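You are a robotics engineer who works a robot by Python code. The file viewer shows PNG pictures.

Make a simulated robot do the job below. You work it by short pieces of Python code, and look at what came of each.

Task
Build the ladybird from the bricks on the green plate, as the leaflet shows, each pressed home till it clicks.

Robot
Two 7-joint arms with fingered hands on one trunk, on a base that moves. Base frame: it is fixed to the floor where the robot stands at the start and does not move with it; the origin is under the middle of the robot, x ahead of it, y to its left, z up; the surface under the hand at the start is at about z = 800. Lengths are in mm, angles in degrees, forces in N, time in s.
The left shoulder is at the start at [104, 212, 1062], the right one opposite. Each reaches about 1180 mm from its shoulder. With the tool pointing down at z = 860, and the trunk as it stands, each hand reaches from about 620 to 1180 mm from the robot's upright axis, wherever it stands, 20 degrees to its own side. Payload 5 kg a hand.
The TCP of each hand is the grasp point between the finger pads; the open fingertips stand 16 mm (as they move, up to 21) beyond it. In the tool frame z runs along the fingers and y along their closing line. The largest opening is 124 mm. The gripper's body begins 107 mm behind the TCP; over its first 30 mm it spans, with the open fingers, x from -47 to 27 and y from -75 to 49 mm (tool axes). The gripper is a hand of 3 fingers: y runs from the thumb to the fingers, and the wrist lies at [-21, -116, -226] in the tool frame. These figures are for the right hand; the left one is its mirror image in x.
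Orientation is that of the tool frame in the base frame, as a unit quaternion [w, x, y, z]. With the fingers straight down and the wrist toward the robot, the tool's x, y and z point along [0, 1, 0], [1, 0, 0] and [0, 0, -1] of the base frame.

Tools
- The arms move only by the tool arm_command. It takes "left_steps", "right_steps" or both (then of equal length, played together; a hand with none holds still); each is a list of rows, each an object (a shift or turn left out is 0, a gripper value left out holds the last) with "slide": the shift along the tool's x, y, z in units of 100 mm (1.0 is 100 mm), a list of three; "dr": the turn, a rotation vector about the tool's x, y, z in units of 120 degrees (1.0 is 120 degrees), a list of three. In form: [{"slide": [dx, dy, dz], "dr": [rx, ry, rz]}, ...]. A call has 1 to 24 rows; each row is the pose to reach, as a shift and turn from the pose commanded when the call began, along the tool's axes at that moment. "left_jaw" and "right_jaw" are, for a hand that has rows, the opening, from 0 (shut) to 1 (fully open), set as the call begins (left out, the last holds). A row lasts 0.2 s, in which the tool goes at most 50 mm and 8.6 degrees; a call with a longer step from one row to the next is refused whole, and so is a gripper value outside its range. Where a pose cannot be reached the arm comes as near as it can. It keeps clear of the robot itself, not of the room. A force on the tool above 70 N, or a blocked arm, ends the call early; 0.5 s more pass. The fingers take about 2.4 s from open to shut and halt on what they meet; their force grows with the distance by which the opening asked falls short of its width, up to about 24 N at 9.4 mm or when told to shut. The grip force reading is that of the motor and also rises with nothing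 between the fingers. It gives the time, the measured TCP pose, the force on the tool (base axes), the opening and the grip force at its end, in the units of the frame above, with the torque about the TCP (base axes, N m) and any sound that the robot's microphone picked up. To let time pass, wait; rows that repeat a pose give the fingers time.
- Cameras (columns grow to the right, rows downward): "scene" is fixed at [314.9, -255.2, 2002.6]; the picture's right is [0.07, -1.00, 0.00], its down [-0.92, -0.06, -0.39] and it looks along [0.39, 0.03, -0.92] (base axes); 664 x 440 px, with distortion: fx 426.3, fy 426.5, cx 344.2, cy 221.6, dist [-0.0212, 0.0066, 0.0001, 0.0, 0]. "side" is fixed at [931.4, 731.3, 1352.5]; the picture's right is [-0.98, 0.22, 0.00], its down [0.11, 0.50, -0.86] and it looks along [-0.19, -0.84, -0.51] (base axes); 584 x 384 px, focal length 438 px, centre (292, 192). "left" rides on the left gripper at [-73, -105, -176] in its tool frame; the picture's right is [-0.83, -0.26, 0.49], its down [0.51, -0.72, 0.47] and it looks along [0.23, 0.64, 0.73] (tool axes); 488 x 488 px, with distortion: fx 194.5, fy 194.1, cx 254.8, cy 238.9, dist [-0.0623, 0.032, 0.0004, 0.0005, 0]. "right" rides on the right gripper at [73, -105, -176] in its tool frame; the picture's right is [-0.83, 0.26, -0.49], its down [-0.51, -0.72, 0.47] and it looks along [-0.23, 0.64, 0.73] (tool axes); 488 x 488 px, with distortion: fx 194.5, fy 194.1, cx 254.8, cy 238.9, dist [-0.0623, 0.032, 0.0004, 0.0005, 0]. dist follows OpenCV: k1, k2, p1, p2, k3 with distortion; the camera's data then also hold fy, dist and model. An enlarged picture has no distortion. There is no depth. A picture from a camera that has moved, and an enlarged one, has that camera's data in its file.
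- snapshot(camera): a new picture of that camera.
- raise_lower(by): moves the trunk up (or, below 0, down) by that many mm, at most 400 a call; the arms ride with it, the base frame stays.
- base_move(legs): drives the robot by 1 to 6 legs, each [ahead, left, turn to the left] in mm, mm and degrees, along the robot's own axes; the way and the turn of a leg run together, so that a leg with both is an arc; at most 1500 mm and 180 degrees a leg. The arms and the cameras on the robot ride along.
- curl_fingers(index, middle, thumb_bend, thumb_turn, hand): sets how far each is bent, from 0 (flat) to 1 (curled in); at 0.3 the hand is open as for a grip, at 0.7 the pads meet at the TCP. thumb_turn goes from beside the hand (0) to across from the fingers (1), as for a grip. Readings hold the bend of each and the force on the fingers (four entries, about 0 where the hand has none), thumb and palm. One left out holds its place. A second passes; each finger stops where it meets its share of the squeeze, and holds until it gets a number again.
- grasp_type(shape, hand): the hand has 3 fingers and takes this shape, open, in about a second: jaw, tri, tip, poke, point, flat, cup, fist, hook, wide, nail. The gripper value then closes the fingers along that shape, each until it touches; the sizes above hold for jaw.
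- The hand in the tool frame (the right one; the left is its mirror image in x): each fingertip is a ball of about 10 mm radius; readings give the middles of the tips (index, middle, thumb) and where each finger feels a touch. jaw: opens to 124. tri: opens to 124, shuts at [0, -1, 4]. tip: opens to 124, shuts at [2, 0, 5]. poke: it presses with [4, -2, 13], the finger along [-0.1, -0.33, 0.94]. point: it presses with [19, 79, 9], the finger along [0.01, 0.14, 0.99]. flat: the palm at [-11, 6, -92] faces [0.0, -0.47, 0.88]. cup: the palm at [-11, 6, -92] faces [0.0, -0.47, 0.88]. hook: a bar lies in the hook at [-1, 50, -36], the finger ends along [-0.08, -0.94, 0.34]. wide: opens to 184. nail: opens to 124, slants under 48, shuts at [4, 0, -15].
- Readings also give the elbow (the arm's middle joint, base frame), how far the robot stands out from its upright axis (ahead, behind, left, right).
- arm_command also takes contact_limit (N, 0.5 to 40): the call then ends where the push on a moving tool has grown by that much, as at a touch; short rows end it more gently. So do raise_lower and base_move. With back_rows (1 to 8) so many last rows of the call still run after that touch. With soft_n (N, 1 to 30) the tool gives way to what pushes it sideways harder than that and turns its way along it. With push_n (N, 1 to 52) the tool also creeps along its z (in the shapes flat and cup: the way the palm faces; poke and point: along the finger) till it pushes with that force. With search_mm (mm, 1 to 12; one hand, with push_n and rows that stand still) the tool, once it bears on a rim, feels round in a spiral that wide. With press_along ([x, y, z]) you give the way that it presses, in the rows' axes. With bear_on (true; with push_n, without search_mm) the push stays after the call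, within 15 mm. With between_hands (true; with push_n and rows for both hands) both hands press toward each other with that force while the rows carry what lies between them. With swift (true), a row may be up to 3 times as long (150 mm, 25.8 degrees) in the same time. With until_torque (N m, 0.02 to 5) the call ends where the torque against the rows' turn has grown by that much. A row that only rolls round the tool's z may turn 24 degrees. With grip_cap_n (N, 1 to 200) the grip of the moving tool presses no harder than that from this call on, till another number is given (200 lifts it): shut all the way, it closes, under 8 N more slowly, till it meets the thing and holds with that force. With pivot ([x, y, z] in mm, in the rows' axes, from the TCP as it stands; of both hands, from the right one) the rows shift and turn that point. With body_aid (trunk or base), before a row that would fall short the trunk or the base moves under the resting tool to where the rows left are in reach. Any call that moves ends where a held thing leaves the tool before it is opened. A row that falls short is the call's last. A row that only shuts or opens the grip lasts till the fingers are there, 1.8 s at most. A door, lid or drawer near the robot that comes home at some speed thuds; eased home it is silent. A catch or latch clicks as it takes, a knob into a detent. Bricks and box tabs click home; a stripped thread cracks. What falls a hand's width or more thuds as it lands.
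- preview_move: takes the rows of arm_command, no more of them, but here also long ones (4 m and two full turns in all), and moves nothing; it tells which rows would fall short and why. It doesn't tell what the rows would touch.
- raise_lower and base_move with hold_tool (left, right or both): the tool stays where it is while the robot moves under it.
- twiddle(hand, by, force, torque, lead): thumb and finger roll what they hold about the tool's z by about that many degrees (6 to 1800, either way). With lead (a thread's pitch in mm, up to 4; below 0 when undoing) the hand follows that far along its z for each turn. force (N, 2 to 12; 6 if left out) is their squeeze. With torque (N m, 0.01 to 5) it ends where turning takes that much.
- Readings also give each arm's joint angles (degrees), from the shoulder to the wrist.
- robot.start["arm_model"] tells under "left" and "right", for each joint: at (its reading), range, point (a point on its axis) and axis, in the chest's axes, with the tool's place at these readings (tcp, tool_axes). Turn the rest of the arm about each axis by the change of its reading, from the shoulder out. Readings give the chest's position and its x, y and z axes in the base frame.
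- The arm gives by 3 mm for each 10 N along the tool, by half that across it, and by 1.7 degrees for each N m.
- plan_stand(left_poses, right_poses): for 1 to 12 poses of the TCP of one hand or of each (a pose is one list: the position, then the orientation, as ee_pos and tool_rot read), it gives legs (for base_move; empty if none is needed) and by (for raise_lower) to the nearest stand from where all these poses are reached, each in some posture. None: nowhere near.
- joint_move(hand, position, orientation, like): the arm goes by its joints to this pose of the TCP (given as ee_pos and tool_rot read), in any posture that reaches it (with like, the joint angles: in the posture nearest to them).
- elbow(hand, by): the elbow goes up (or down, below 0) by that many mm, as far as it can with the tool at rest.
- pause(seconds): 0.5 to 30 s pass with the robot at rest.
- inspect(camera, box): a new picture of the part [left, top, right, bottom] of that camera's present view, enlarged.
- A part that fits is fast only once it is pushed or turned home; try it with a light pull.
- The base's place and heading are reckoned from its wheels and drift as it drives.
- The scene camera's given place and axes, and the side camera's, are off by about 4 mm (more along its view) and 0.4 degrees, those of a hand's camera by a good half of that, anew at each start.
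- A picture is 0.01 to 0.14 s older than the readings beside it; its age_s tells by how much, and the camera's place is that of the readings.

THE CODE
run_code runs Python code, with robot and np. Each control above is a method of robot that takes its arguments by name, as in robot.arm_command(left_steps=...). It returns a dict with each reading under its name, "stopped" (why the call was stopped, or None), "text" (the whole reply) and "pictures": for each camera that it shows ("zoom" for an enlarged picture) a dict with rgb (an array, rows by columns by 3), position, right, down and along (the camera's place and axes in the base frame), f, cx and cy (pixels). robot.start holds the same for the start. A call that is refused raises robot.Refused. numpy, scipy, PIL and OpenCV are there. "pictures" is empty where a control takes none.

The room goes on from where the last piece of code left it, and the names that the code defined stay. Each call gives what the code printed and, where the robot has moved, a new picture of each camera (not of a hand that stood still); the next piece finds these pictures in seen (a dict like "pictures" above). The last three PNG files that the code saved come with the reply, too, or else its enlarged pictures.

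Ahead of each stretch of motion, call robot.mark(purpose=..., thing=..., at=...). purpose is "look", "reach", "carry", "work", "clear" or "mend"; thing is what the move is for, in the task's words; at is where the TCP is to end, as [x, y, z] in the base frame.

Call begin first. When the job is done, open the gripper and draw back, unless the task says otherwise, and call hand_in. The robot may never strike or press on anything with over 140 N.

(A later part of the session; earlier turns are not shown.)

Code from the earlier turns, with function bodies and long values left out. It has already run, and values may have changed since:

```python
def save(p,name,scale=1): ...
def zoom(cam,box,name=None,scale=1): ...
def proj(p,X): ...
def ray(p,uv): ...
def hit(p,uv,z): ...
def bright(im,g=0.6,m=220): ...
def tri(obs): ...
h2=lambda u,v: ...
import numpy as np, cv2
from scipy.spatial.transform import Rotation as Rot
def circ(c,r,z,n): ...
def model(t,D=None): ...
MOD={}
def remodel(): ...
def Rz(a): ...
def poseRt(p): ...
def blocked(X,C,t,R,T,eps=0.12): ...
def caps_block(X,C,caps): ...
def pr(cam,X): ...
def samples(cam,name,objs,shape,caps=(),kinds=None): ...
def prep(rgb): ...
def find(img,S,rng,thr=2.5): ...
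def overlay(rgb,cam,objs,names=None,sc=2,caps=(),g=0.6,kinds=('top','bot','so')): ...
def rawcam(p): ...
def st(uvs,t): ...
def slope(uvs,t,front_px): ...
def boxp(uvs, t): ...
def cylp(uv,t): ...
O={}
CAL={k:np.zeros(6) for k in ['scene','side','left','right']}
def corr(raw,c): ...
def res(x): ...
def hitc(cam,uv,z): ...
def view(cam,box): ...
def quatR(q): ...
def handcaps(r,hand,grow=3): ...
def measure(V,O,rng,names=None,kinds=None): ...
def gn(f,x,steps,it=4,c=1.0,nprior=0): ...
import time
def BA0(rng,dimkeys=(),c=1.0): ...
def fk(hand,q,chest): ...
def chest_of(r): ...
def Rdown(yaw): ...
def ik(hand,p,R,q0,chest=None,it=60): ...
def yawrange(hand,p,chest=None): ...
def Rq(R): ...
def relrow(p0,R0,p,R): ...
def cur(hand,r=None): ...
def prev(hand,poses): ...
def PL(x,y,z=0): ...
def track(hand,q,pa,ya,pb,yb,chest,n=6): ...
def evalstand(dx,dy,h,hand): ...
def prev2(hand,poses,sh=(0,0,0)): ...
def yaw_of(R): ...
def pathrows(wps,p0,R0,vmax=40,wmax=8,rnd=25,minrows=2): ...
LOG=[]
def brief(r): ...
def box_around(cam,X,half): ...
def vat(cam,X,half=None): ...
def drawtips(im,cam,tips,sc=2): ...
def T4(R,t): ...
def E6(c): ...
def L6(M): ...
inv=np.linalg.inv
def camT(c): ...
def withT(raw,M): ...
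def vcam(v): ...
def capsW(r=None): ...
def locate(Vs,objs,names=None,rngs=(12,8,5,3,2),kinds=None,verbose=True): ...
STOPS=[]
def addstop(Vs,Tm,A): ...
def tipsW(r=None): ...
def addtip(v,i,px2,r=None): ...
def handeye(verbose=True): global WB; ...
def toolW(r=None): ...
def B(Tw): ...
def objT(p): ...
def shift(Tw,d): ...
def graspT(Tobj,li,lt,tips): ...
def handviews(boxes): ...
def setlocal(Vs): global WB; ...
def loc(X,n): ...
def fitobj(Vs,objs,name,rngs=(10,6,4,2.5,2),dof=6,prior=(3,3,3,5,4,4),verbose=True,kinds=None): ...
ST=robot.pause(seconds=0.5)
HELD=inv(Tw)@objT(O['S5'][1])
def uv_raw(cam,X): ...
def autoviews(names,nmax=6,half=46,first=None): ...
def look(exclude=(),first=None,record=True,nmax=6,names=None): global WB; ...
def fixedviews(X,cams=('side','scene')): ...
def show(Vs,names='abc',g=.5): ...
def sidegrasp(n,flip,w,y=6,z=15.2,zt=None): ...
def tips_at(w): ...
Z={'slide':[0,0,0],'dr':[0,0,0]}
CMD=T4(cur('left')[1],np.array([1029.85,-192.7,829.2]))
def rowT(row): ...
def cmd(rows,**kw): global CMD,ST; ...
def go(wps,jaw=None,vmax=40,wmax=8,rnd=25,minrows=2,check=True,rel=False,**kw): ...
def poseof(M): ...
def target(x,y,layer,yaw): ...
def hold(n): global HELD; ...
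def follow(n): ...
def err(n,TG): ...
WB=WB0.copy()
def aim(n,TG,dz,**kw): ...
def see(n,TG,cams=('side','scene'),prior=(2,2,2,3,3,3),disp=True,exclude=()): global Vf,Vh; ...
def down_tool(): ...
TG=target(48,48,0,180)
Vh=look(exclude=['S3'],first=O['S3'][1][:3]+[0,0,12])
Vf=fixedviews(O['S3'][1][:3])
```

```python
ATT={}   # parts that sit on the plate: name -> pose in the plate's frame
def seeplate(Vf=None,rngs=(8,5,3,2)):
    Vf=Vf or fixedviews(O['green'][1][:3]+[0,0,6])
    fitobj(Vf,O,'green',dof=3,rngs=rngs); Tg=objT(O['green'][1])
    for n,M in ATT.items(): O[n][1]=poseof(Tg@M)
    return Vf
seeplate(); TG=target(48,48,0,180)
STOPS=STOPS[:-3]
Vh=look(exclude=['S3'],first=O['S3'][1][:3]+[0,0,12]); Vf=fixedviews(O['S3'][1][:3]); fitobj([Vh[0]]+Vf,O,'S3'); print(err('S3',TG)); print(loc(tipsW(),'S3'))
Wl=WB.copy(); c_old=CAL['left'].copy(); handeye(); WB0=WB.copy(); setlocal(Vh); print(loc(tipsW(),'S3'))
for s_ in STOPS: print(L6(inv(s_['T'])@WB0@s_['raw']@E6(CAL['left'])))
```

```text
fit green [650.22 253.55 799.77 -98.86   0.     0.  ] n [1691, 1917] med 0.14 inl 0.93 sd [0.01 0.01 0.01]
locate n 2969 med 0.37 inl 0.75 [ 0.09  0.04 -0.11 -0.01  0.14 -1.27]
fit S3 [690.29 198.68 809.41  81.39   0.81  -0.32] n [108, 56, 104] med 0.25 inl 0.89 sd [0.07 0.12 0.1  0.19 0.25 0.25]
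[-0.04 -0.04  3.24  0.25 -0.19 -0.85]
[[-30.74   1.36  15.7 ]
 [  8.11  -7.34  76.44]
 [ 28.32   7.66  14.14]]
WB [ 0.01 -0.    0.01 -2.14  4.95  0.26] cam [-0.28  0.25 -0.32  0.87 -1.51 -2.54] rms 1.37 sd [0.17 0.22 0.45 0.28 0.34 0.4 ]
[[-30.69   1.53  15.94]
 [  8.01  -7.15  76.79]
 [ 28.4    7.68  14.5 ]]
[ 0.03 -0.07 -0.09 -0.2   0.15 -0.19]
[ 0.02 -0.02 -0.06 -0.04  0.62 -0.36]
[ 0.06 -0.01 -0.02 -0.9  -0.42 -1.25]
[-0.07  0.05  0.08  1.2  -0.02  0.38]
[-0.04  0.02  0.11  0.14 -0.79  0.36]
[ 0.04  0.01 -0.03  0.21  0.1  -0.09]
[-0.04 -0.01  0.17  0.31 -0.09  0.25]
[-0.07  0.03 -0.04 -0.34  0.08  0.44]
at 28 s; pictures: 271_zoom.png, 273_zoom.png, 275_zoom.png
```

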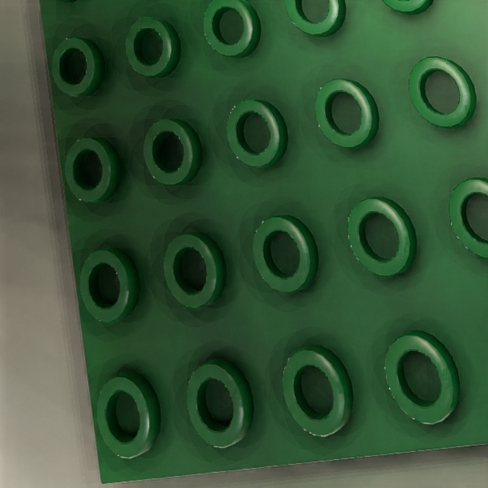

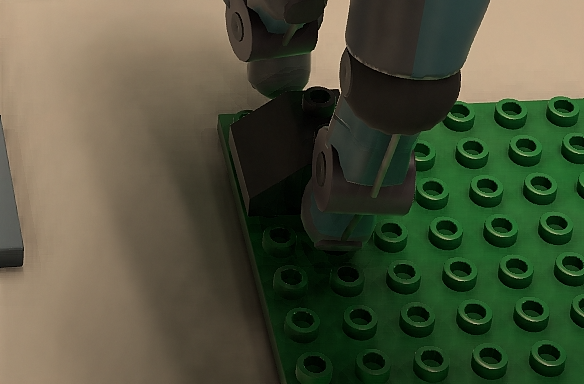

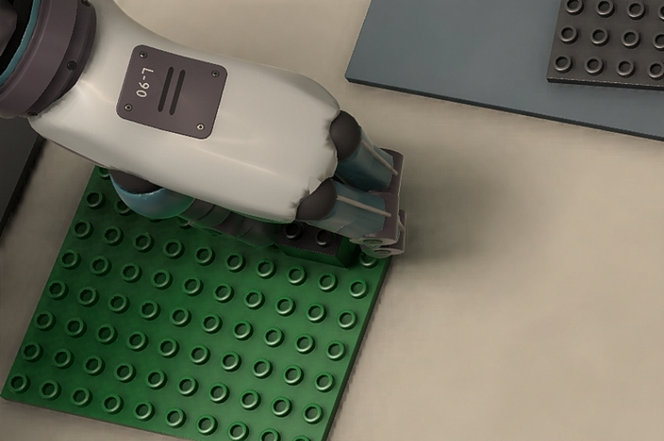

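```python
def tips_at(w):
    s_=(w+12)/2
    return np.array([-2.0,s_-1.5,5.8]),np.array([0.6,-s_-1.5,4.4])
def sidegrasp(n,flip,w,y=5.5,z=16.6,zt=17.2,x=0):
    s_=(w+12)/2; sg=-1 if flip else 1
    return graspT(objT(O[n][1]),(x+sg*(s_-1),y,z),(x-sg*(s_+1),y,zt),tips_at(w))
G=sidegrasp('S3',True,31.6); print(G[:3,3]-toolW()[:3,3],yaw_of(G))
go([B(G)],rel=True,vmax=5)
cmd([Z],left_jaw=0.0,grip_cap_n=15)
robot.mark(purpose='work',thing='black slope brick',at=[float(a) for a in cur('left')[0]-[0,0,3]])
cmd([Z]*6,push_n=20,press_along=down_tool())
def see(n,TGf,cams=('side','scene'),prior=(2,2,2,3,3,3),disp=True,held=True,exclude=()):
    global Vh,Vf,TG,WB
    WB=WB0.copy()
    if held: follow(n)
    seeplate(); TG=target(*TGf)
    Vh=look(exclude=[n]+list(exclude),first=O[n][1][:3]+[0,0,MOD[O[n][0]]['H']*.6])
    if held: follow(n)
    Vf=fixedviews(O[n][1][:3],cams)
    fitobj([Vh[0]]+Vf,O,n,prior=prior); e=err(n,TG); print('ERR',e,'tips',loc(tipsW(),n)[[0,2]].round(1).tolist()); hold(n)
    if disp: show([Vh[0]]+Vf)
    return e
e=see('S3',(48,48,0,180),held=False)
```

```text
[-0.33  1.21  1.68] -95.19446334150149
t 28.6 pos [685.9, 192.9, 824.4] yaw -95.3 F [-0.5, 0.3, 3.6] w 36.5 gf 0.1 ff [0.0, 0.0, 0.0, 0.1, 3.9, 0.1] tips [[-0.7, 29.0, 5.9], [0.1, -29.0, 3.6]] elb [347.0, 541.6, 997.7] | left_touch: [-, -, [0.3, -29.6, 14.5]] / turn: [130.0, -200.0] err [-1.27 -0.81 -6.19]
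t 29.3 pos [685.5, 192.9, 824.9] yaw -95.3 F [-0.3, -0.3, 3.9] w 28.5 gf 15.2 ff [4.6, 0.0, 0.1, 0.0, 5.0, 0.0] tips [[-1.4, 23.9, 6.4], [-0.1, -27.6, 4.2]] elb [347.0, 541.6, 997.7] | left_mean force: [-0.47, 0.12, 3.4] / left_touch: [[-3.4, 26.3, 16.1], -, [0.6, -26.9, 12.7]] / turn: [130.0, -200.0] err [-1.67 -0.81 -5.69]
t 30.6 pos [685.4, 192.6, 824.3] yaw -95.2 F [0.7, 0.5, 20.6] w 29.0 gf 15.1 ff [20.6, 0.0, 0.0, 0.0, 17.6, 0.0] tips [[-0.5, 24.0, 5.5], [0.1, -28.5, 3.5]] elb [342.5, 539.9, 998.0] | left_mean force: [1.22, 0.39, 16.47] / left_touch: [[-3.1, 24.6, 16.6], -, [-0.4, -30.1, 13.1]] / turn: [130.0, -200.0] err [0. 0. 0.]
fit green [650.22 253.55 799.77 -98.87   0.     0.  ] n [1669, 1920] med 0.14 inl 0.93 sd [0.01 0.01 0.01]
locate n 2740 med 0.40 inl 0.71 [ 0.04 -0.04  0.09  1.03 -0.63  1.11]
fit S3 [690.22 198.54 809.31  81.21   0.79  -0.13] n [83, 55, 70] med 0.23 inl 0.86 sd [0.08 0.13 0.13 0.2  0.29 0.28]
ERR [-0.19  0.01  3.14  0.08 -0.01 -0.8 ] tips [[-27.1, 6.5, 9.6], [25.3, 9.2, 10.1]]
at 31 s; pictures: scene, left, side, a.png, b.png, c.png
```

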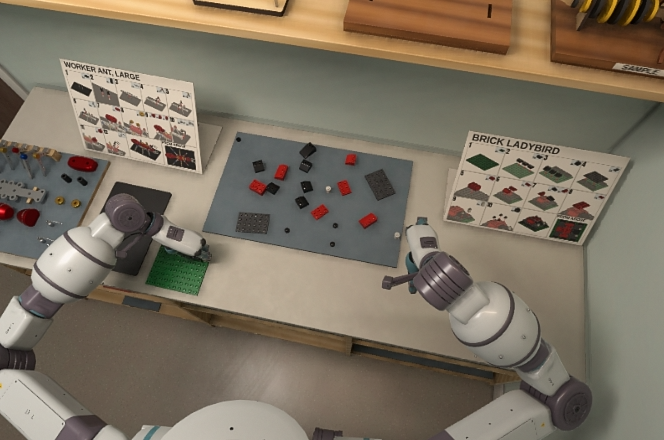

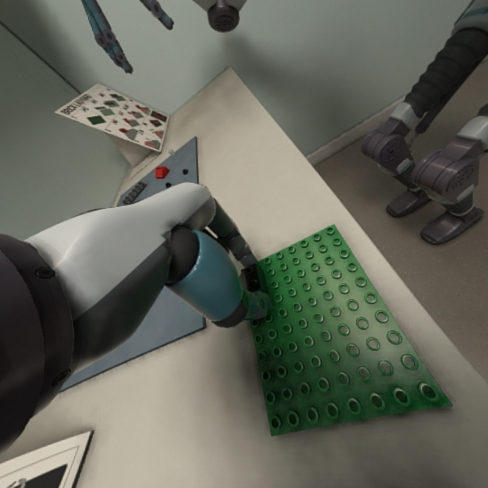

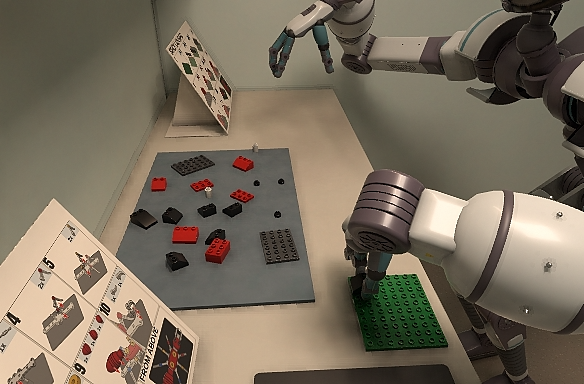

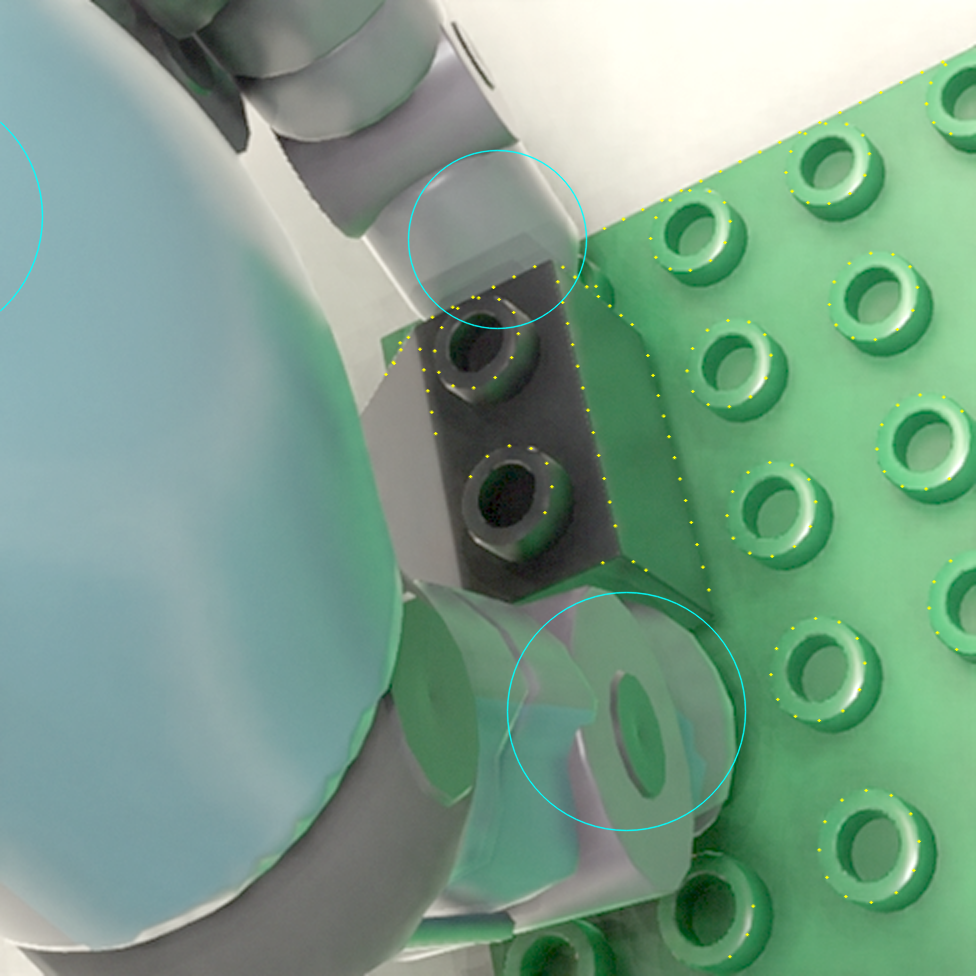

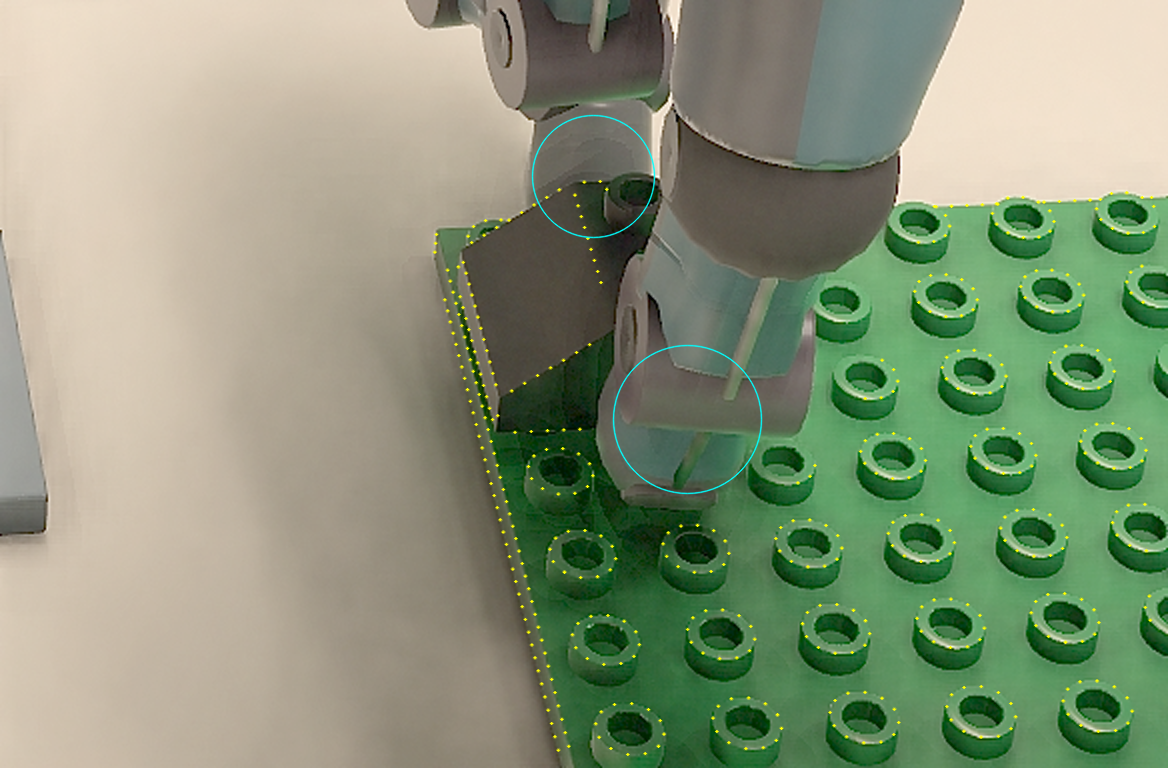

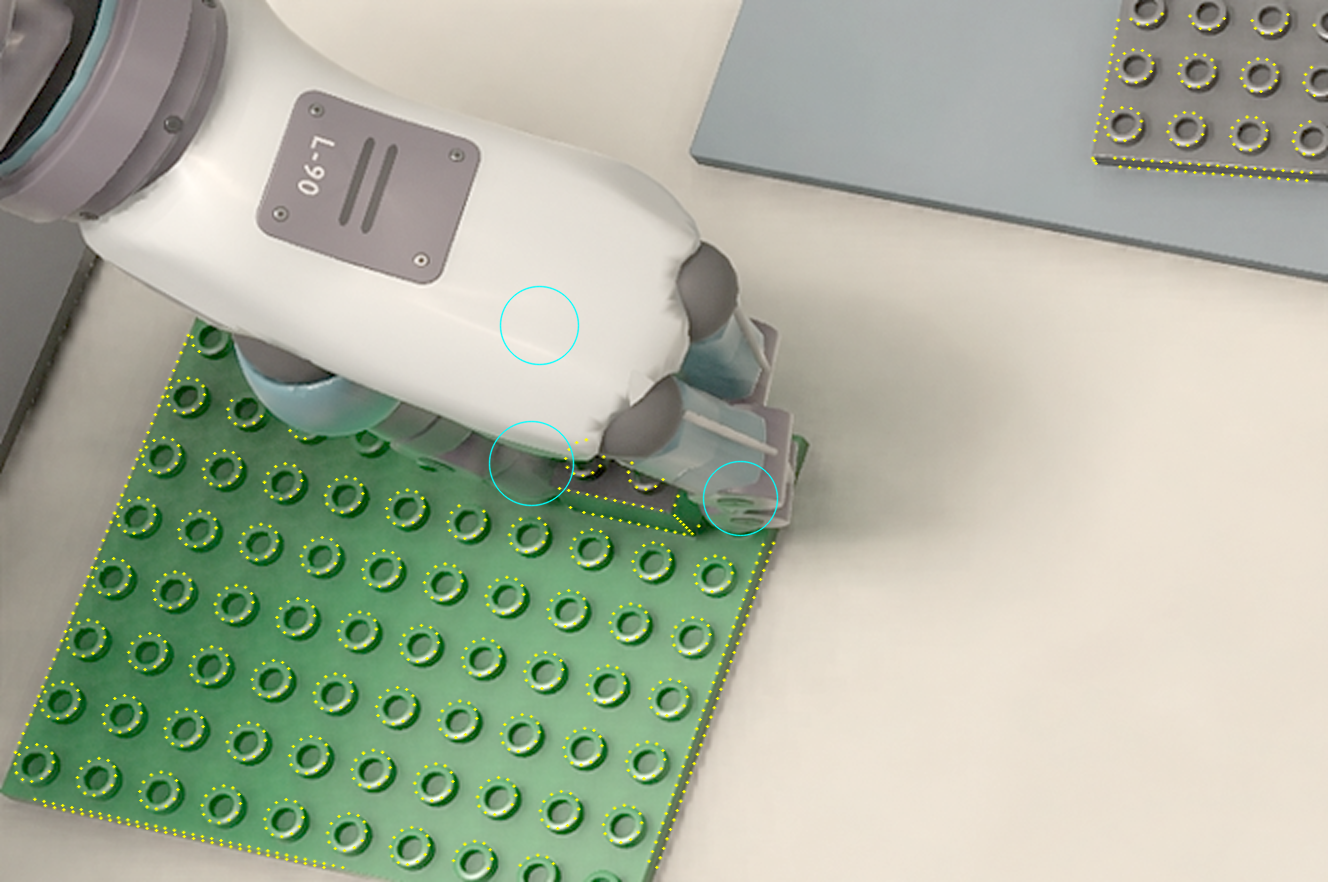

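```python
G=sidegrasp('S3',True,31.6); print(G[:3,3]-toolW()[:3,3])
robot.mark(purpose='mend',thing='black slope brick',at=[float(a) for a in B(G)[0]])
go([B(shift(G,(0,0,6)))],rel=True,vmax=5,jaw=38/124,check=False)
e=see('S3',(48,48,0,180),held=False)
```

```text
[3.12 2.08 7.61]
t 32.1 pos [690.5, 197.2, 829.0] yaw -95.2 F [0.2, -0.7, 0.2] w 39.0 gf 0.1 ff [0.0, 0.0, 0.0, 0.1, 0.0, 0.1] tips [[-1.0, 28.5, 5.2], [0.1, -29.6, 4.2]] elb [349.4, 538.8, 995.0] | turn: [130.0, -200.0] err [ 1.96  2.52 -8.91]
fit green [650.41 254.37 799.77 -98.65   0.     0.  ] n [1676, 1972] med 0.14 inl 0.93 sd [0.01 0.01 0.01]
locate n 3032 med 0.40 inl 0.71 [-0.03  0.06 -0.06  0.28  1.36  1.75]
fit S3 [690.64 199.58 809.39  81.44   0.7   -0.38] n [109, 40, 109] med 0.27 inl 0.84 sd [0.07 0.1  0.1  0.17 0.23 0.23]
ERR [-0.11 -0.01  3.22  0.1  -0.27 -0.75] tips [[-26.0, 1.3, 12.9], [32.0, 3.7, 12.9]]
at 32 s; pictures: scene, left, side, a.png, b.png, c.png
```

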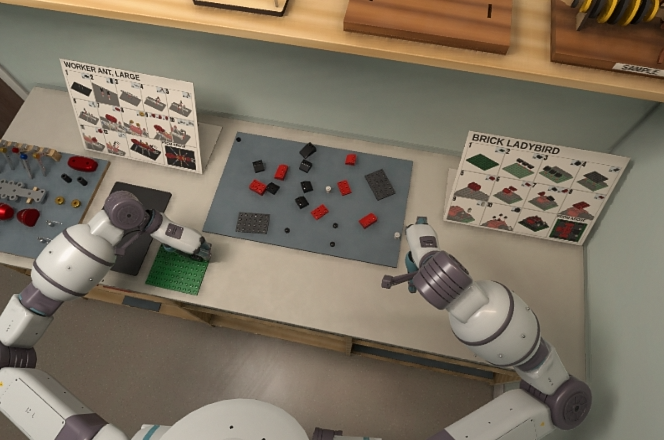

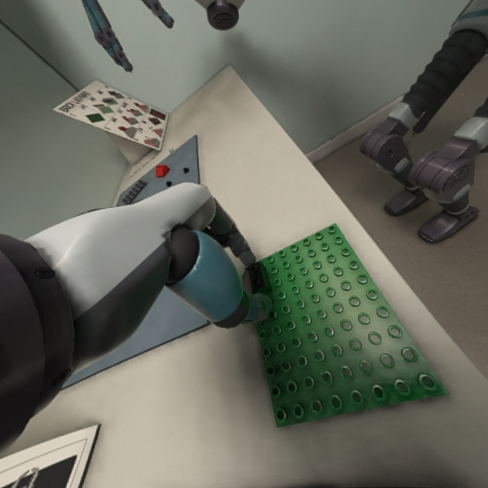

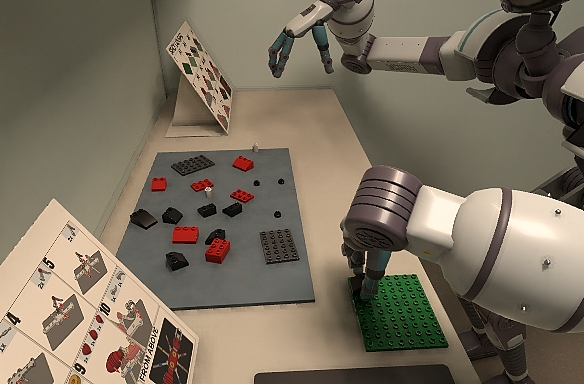

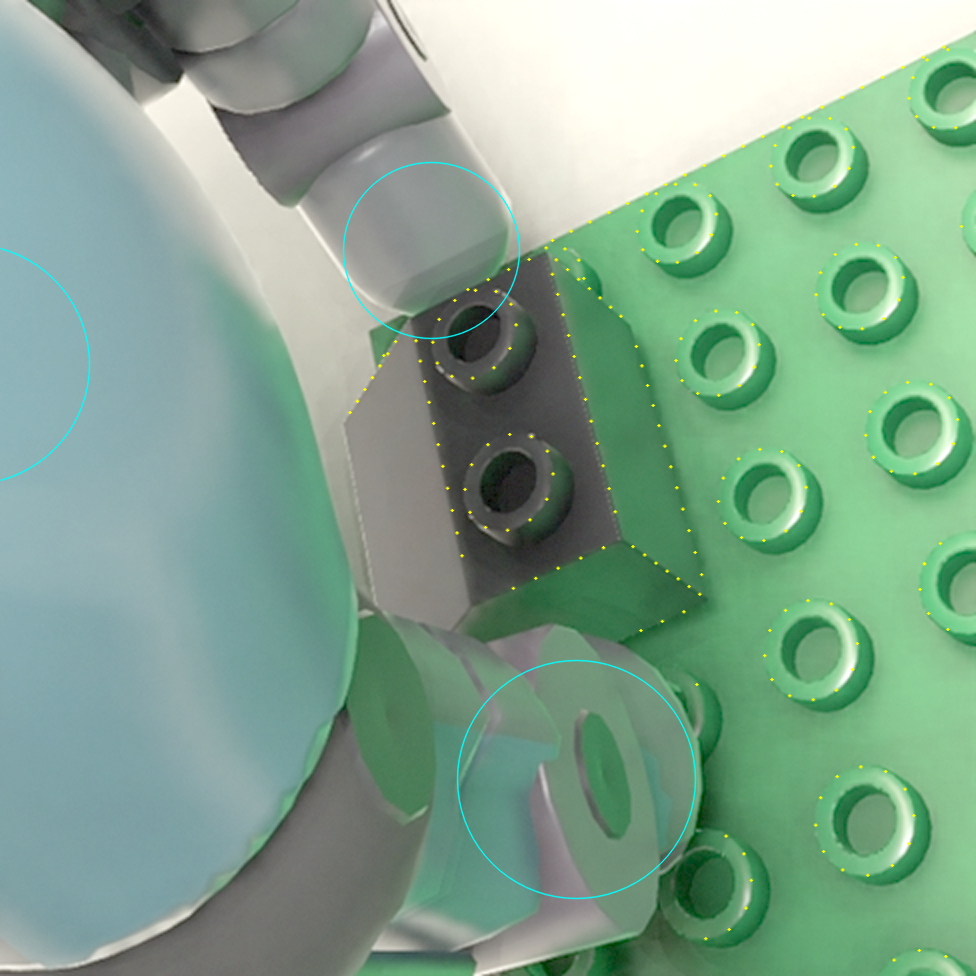

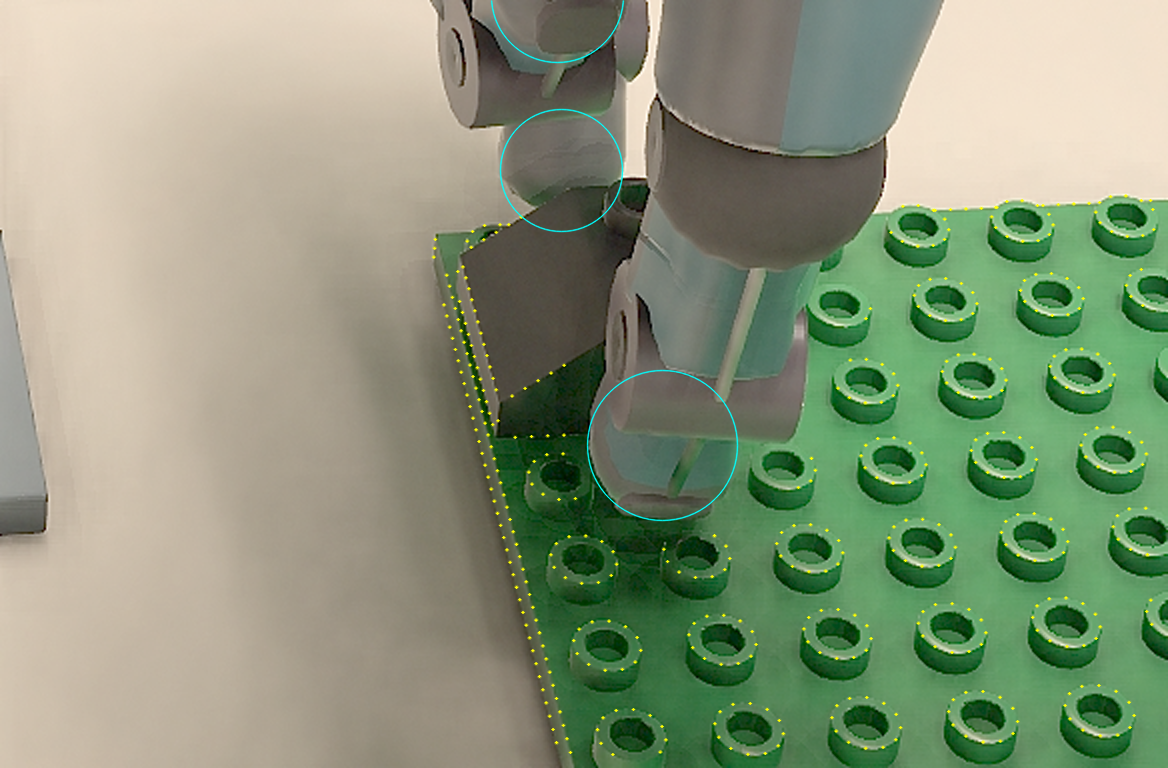

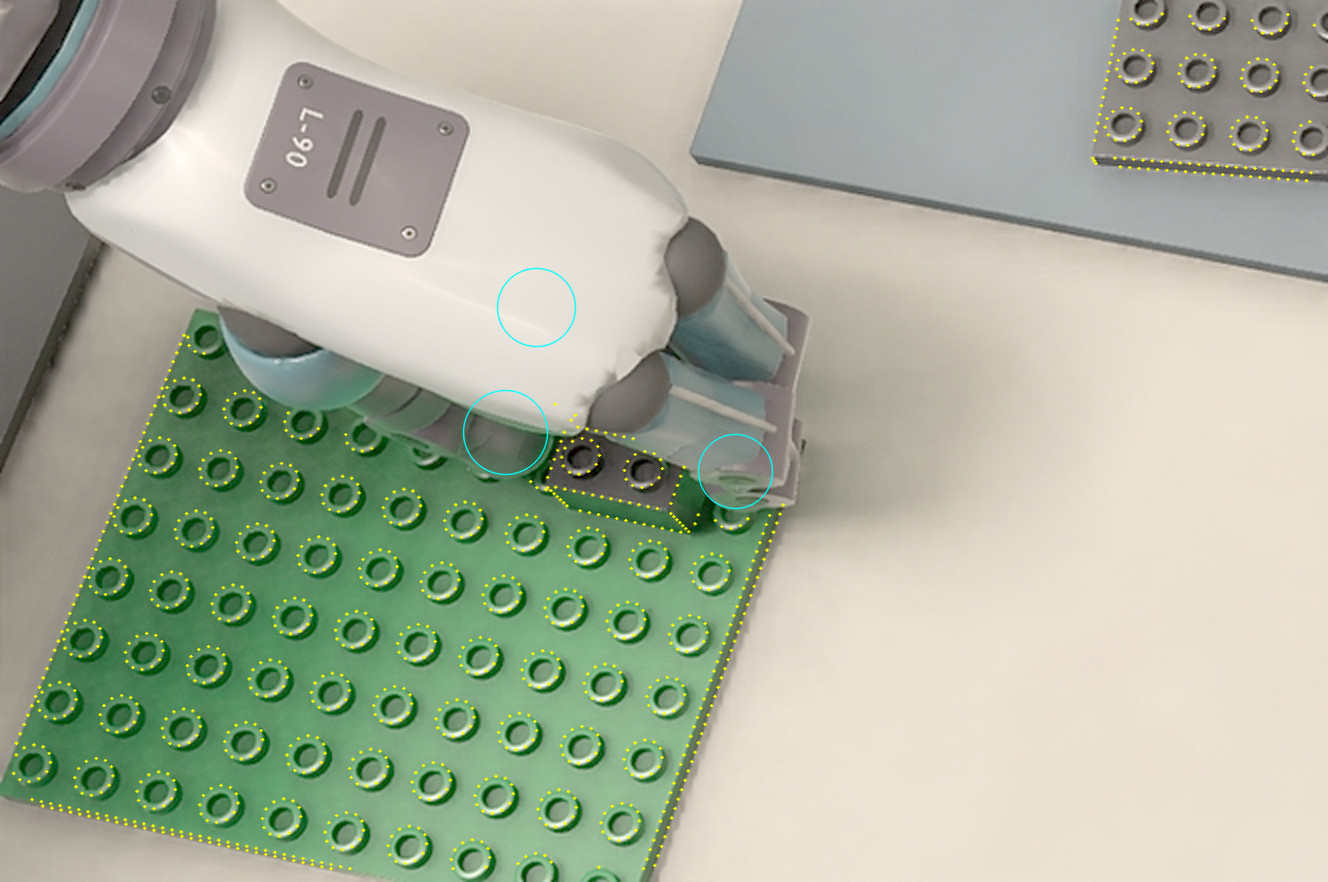

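```python
print(ST['pictures'].keys())
Xs=[inv(T4(*cur('left',r)[::-1]))@camT(rawcam(r['pictures']['left'])) for r in [robot.start,ST] if 'left' in r['pictures']]
for X in Xs: print(X)
for i in range(3):
    p=robot.snapshot(camera='left')['pictures']['left']; print((camT(rawcam(p))@inv(Xs[0]))[:3,3],p['age_s']); time.sleep(.3)
for s_ in STOPS[-3:]: print((s_['raw']@inv(Xs[0]))[:3,3])
print(ST['left_ee_pos'],CMD[:3,3])
```

```text
dict_keys([])
[[  -0.83    0.51    0.23  -72.9 ]
 [  -0.26   -0.72    0.64 -105.1 ]
 [   0.49    0.47    0.73 -174.7 ]
 [   0.      0.      0.      1.  ]]
[689.78 196.01 831.92] 0.03
[689.78 196.01 831.92] 0.03
[689.78 196.01 831.92] 0.03
[688.77 192.34 828.36]
[687.59 193.48 825.56]
[689.78 196.01 831.92]
[690.5, 197.2, 829.0] [688.54 194.68 837.91]
at 32 s; pictures: none, as the robot has not moved
```

```python
XC=Xs[0].copy(); XC[:3,3]=[-73,-105,-176]
TOOL=None
def sync(wait=True):
    global TOOL
    last=None
    for i in range(8):
        p=robot.snapshot(camera='left')['pictures']['left']; M=camT(rawcam(p))@inv(XC)
        if not wait or (last is not None and np.abs(M-last).max()<1e-6 and i>=2): break
        last=M; time.sleep(.25)
    TOOL=M
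def cur(hand,r=None):
    if r is None and hand=='left' and TOOL is not None: return TOOL[:3,3].copy(),TOOL[:3,:3].copy()
    r=r or ST; return np.array(r[hand+'_ee_pos'],float),quatR(r[hand+'_tool_rot'])
def toolW(r=None): return WB@T4(*cur('left',r)[::-1])
def tipsW(r=None):
    Tt=toolW(r); return np.array((r or ST)['left_fingertips'])@Tt[:3,:3].T+Tt[:3,3]
_capsW=capsW
def capsW(r=None):
    if r is not None: return _capsW(r)
    r2=dict(ST); r2['left_ee_pos']=TOOL[:3,3]; r2['left_tool_rot']=Rq(TOOL[:3,:3]); return _capsW(r2)
def cmd(rows,wait=True,**kw):
    global ST,CMD
    ST=robot.arm_command(left_steps=rows,**kw); LOG.append({k:v for k,v in ST.items() if k!='pictures'})
    want=TOOL@rowT(rows[-1]); sync(wait); CMD=TOOL.copy()
    s_=brief(ST).replace("left joints allow a turn about the tool's z of",'turn')
    if ST['stopped']: s_=s_.replace(' / '+str(ST['stopped']),'')
    print(s_,'settled-read',TOOL[:3,3]-ST['left_ee_pos'],'miss',TOOL[:3,3]-want[:3,3]); return ST
def go(wps,jaw=None,vmax=40,wmax=8,rnd=25,minrows=2,check=True,rel=True,**kw):
    p0,R0=cur('left'); poses=pathrows(wps,p0,R0,vmax,wmax,rnd,minrows)
    nch=int(np.ceil(len(poses)/24)); per=int(np.ceil(len(poses)/nch))
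    if nch==1 and np.degrees(max(Rot.from_matrix(R0.T@R).magnitude() for _,R in poses))>172: per=int(np.ceil(len(poses)/2))
    for i in range(0,len(poses),per):
        rows=[relrow(p0,R0,p,R) for p,R in poses[i:i+per]]
        if check and len(poses)>4:
            tx=robot.preview_move(left_steps=rows)['text'].split('\n')[0]
            if 'every row' not in tx: raise RuntimeError(tx)
        k2=dict(kw)
        if jaw is not None and i==0: k2['left_jaw']=float(jaw)
        r=cmd(rows,wait=i+per>=len(poses),**k2)
        if r['stopped']: return r
        p0,R0=poses[min(i+per,len(poses))-1]
    return r
def press(F,depth=18,step=1.5,**kw):
    d=np.array(down_tool()); n=int(np.ceil(depth/step))
    return cmd([{'slide':[float(a) for a in d*step*(i+1)/100],'dr':[0,0,0]} for i in range(n)],contact_limit=F,**kw)
sync(); setlocal(Vh); print(loc(tipsW(),'S3'))
G=sidegrasp('S3',True,31.6,z=16.3,zt=16.8); print(G[:3,3]-toolW()[:3,3])
go([B(G)],vmax=5)
e=see('S3',(48,48,0,180),held=False,disp=False)
```

```text
[[-27.21   1.8   14.54]
 [  7.37 -11.13  76.36]
 [ 30.86   4.04  14.52]]
[-2.56 -1.4   2.41]
t 32.9 pos [686.6, 194.5, 831.9] yaw -95.2 F [0.3, 0.0, 0.8] w 39.0 gf 0.0 ff [0.1, 0.0, 0.1, 0.0, 0.0, 0.1] tips [[-1.0, 28.5, 5.2], [0.1, -29.6, 4.2]] elb [345.7, 541.3, 997.2] | turn: [130.0, -200.0] settled-read [ 0.83 -0.39 -1.41] miss [ 0.11 -0.59 -2.53]
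fit green [650.41 254.37 799.77 -98.65   0.     0.  ] n [1679, 1932] med 0.14 inl 0.93 sd [0.01 0.01 0.01]
locate n 3023 med 0.41 inl 0.73 [-0.01 -0.05  0.    0.36  0.11 -0.22]
fit S3 [690.64 199.63 809.44  81.55   0.82  -0.35] n [106, 50, 95] med 0.22 inl 0.88 sd [0.07 0.11 0.1  0.19 0.24 0.25]
ERR [-0.06 -0.01  3.27  0.2  -0.22 -0.86] tips [[-29.4, 4.7, 16.7], [28.7, 6.8, 16.6]]
at 33 s; pictures: scene, left, side, 332_zoom.png, 334_zoom.png, 336_zoom.png
```

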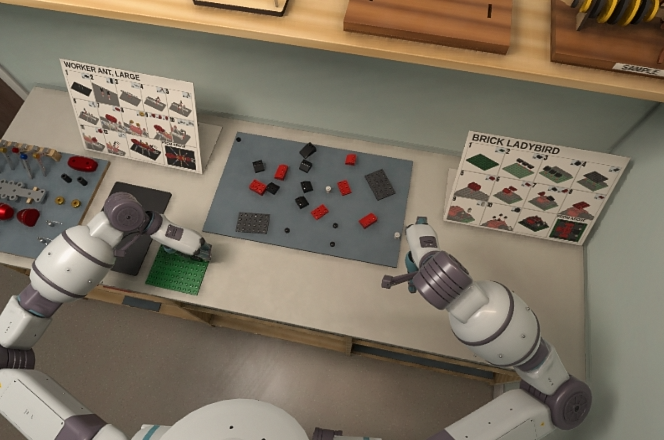

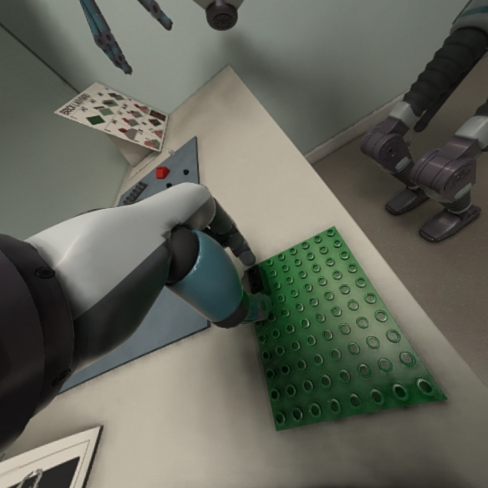

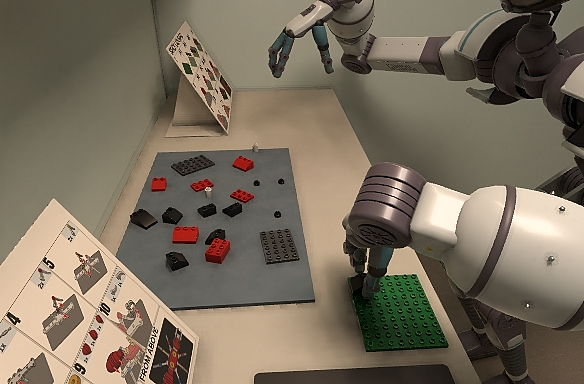

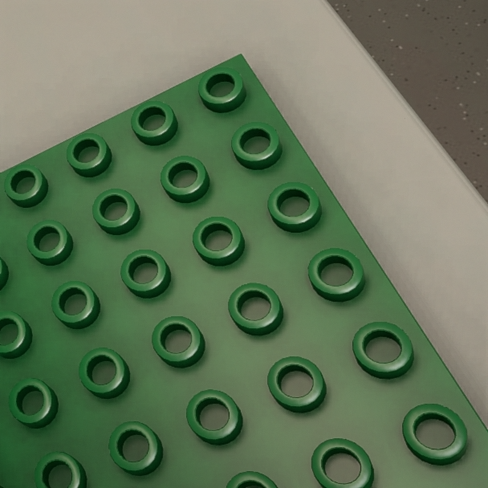

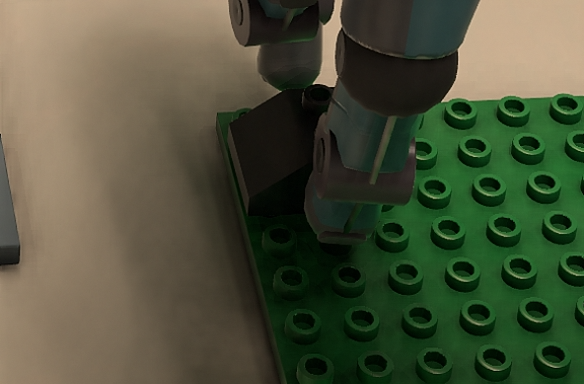

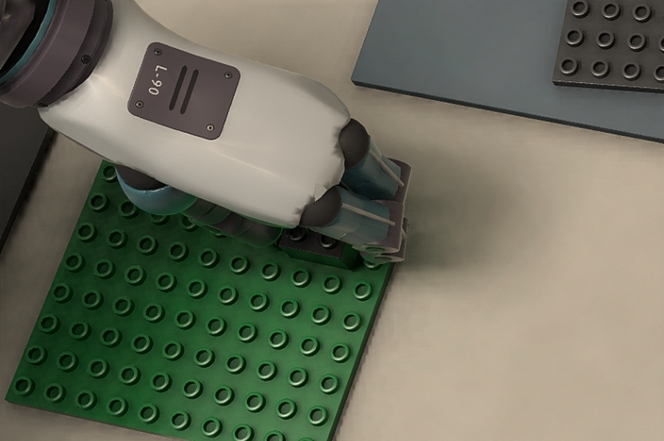

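```python
cmd([Z],left_jaw=0.0,grip_cap_n=15)
robot.mark(purpose='work',thing='black slope brick',at=[float(a) for a in cur('left')[0]-[0,0,3]])
press(28)
e=see('S3',(48,48,0,180),held=False)
```

```text
t 34.2 pos [686.9, 194.5, 831.6] yaw -95.2 F [0.4, 0.7, 0.0] w 27.3 gf 15.0 ff [13.9, 0.0, 0.1, 0.1, 14.0, 0.0] tips [[-2.3, 23.4, 5.2], [0.1, -23.3, 2.6]] elb [344.9, 542.2, 997.8] | left_mean force: [-0.25, 0.12, 0.15] / left_touch: [[-0.9, 16.0, 5.6], -, [0.0, -15.6, 2.7]] / turn: [130.0, -200.0] settled-read [ 0.84 -0.41 -1.33] miss [ 0.32 -0.02 -0.22]
t 36.7 pos [687.7, 194.5, 827.1] yaw -95.0 F [1.7, 2.8, 26.7] w 27.8 gf 14.8 ff [20.3, 0.1, 0.0, 0.0, 24.3, 0.1] tips [[-2.0, 22.8, 4.1], [-0.3, -23.9, 2.1]] elb [345.4, 539.6, 994.0] | left_touch: [[-2.0, 16.5, 6.5], -, [-1.1, -19.1, 6.9]] / turn: [130.0, -200.0] settled-read [-1.48 -0.88 -1.  ] miss [-1.52 -0.47 13.83]
fit green [650.75 253.4  799.77 -98.86   0.     0.  ] n [1718, 1918] med 0.14 inl 0.93 sd [0.01 0.01 0.01]
locate n 2977 med 0.43 inl 0.70 [ 0.04  0.03  0.   -0.65  1.29  0.3 ]
fit S3 [690.82 198.5  806.77  81.24  -0.41  -2.11] n [78, 48, 75] med 0.28 inl 0.91 sd [0.06 0.15 0.11 0.2  0.36 0.21]
ERR [-0.06 -0.05  0.6   0.1  -2.14  0.08] tips [[-23.4, 5.6, 15.2], [23.4, 6.8, 17.2]]
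at 37 s; pictures: scene, left, side, a.png, b.png, c.png
```

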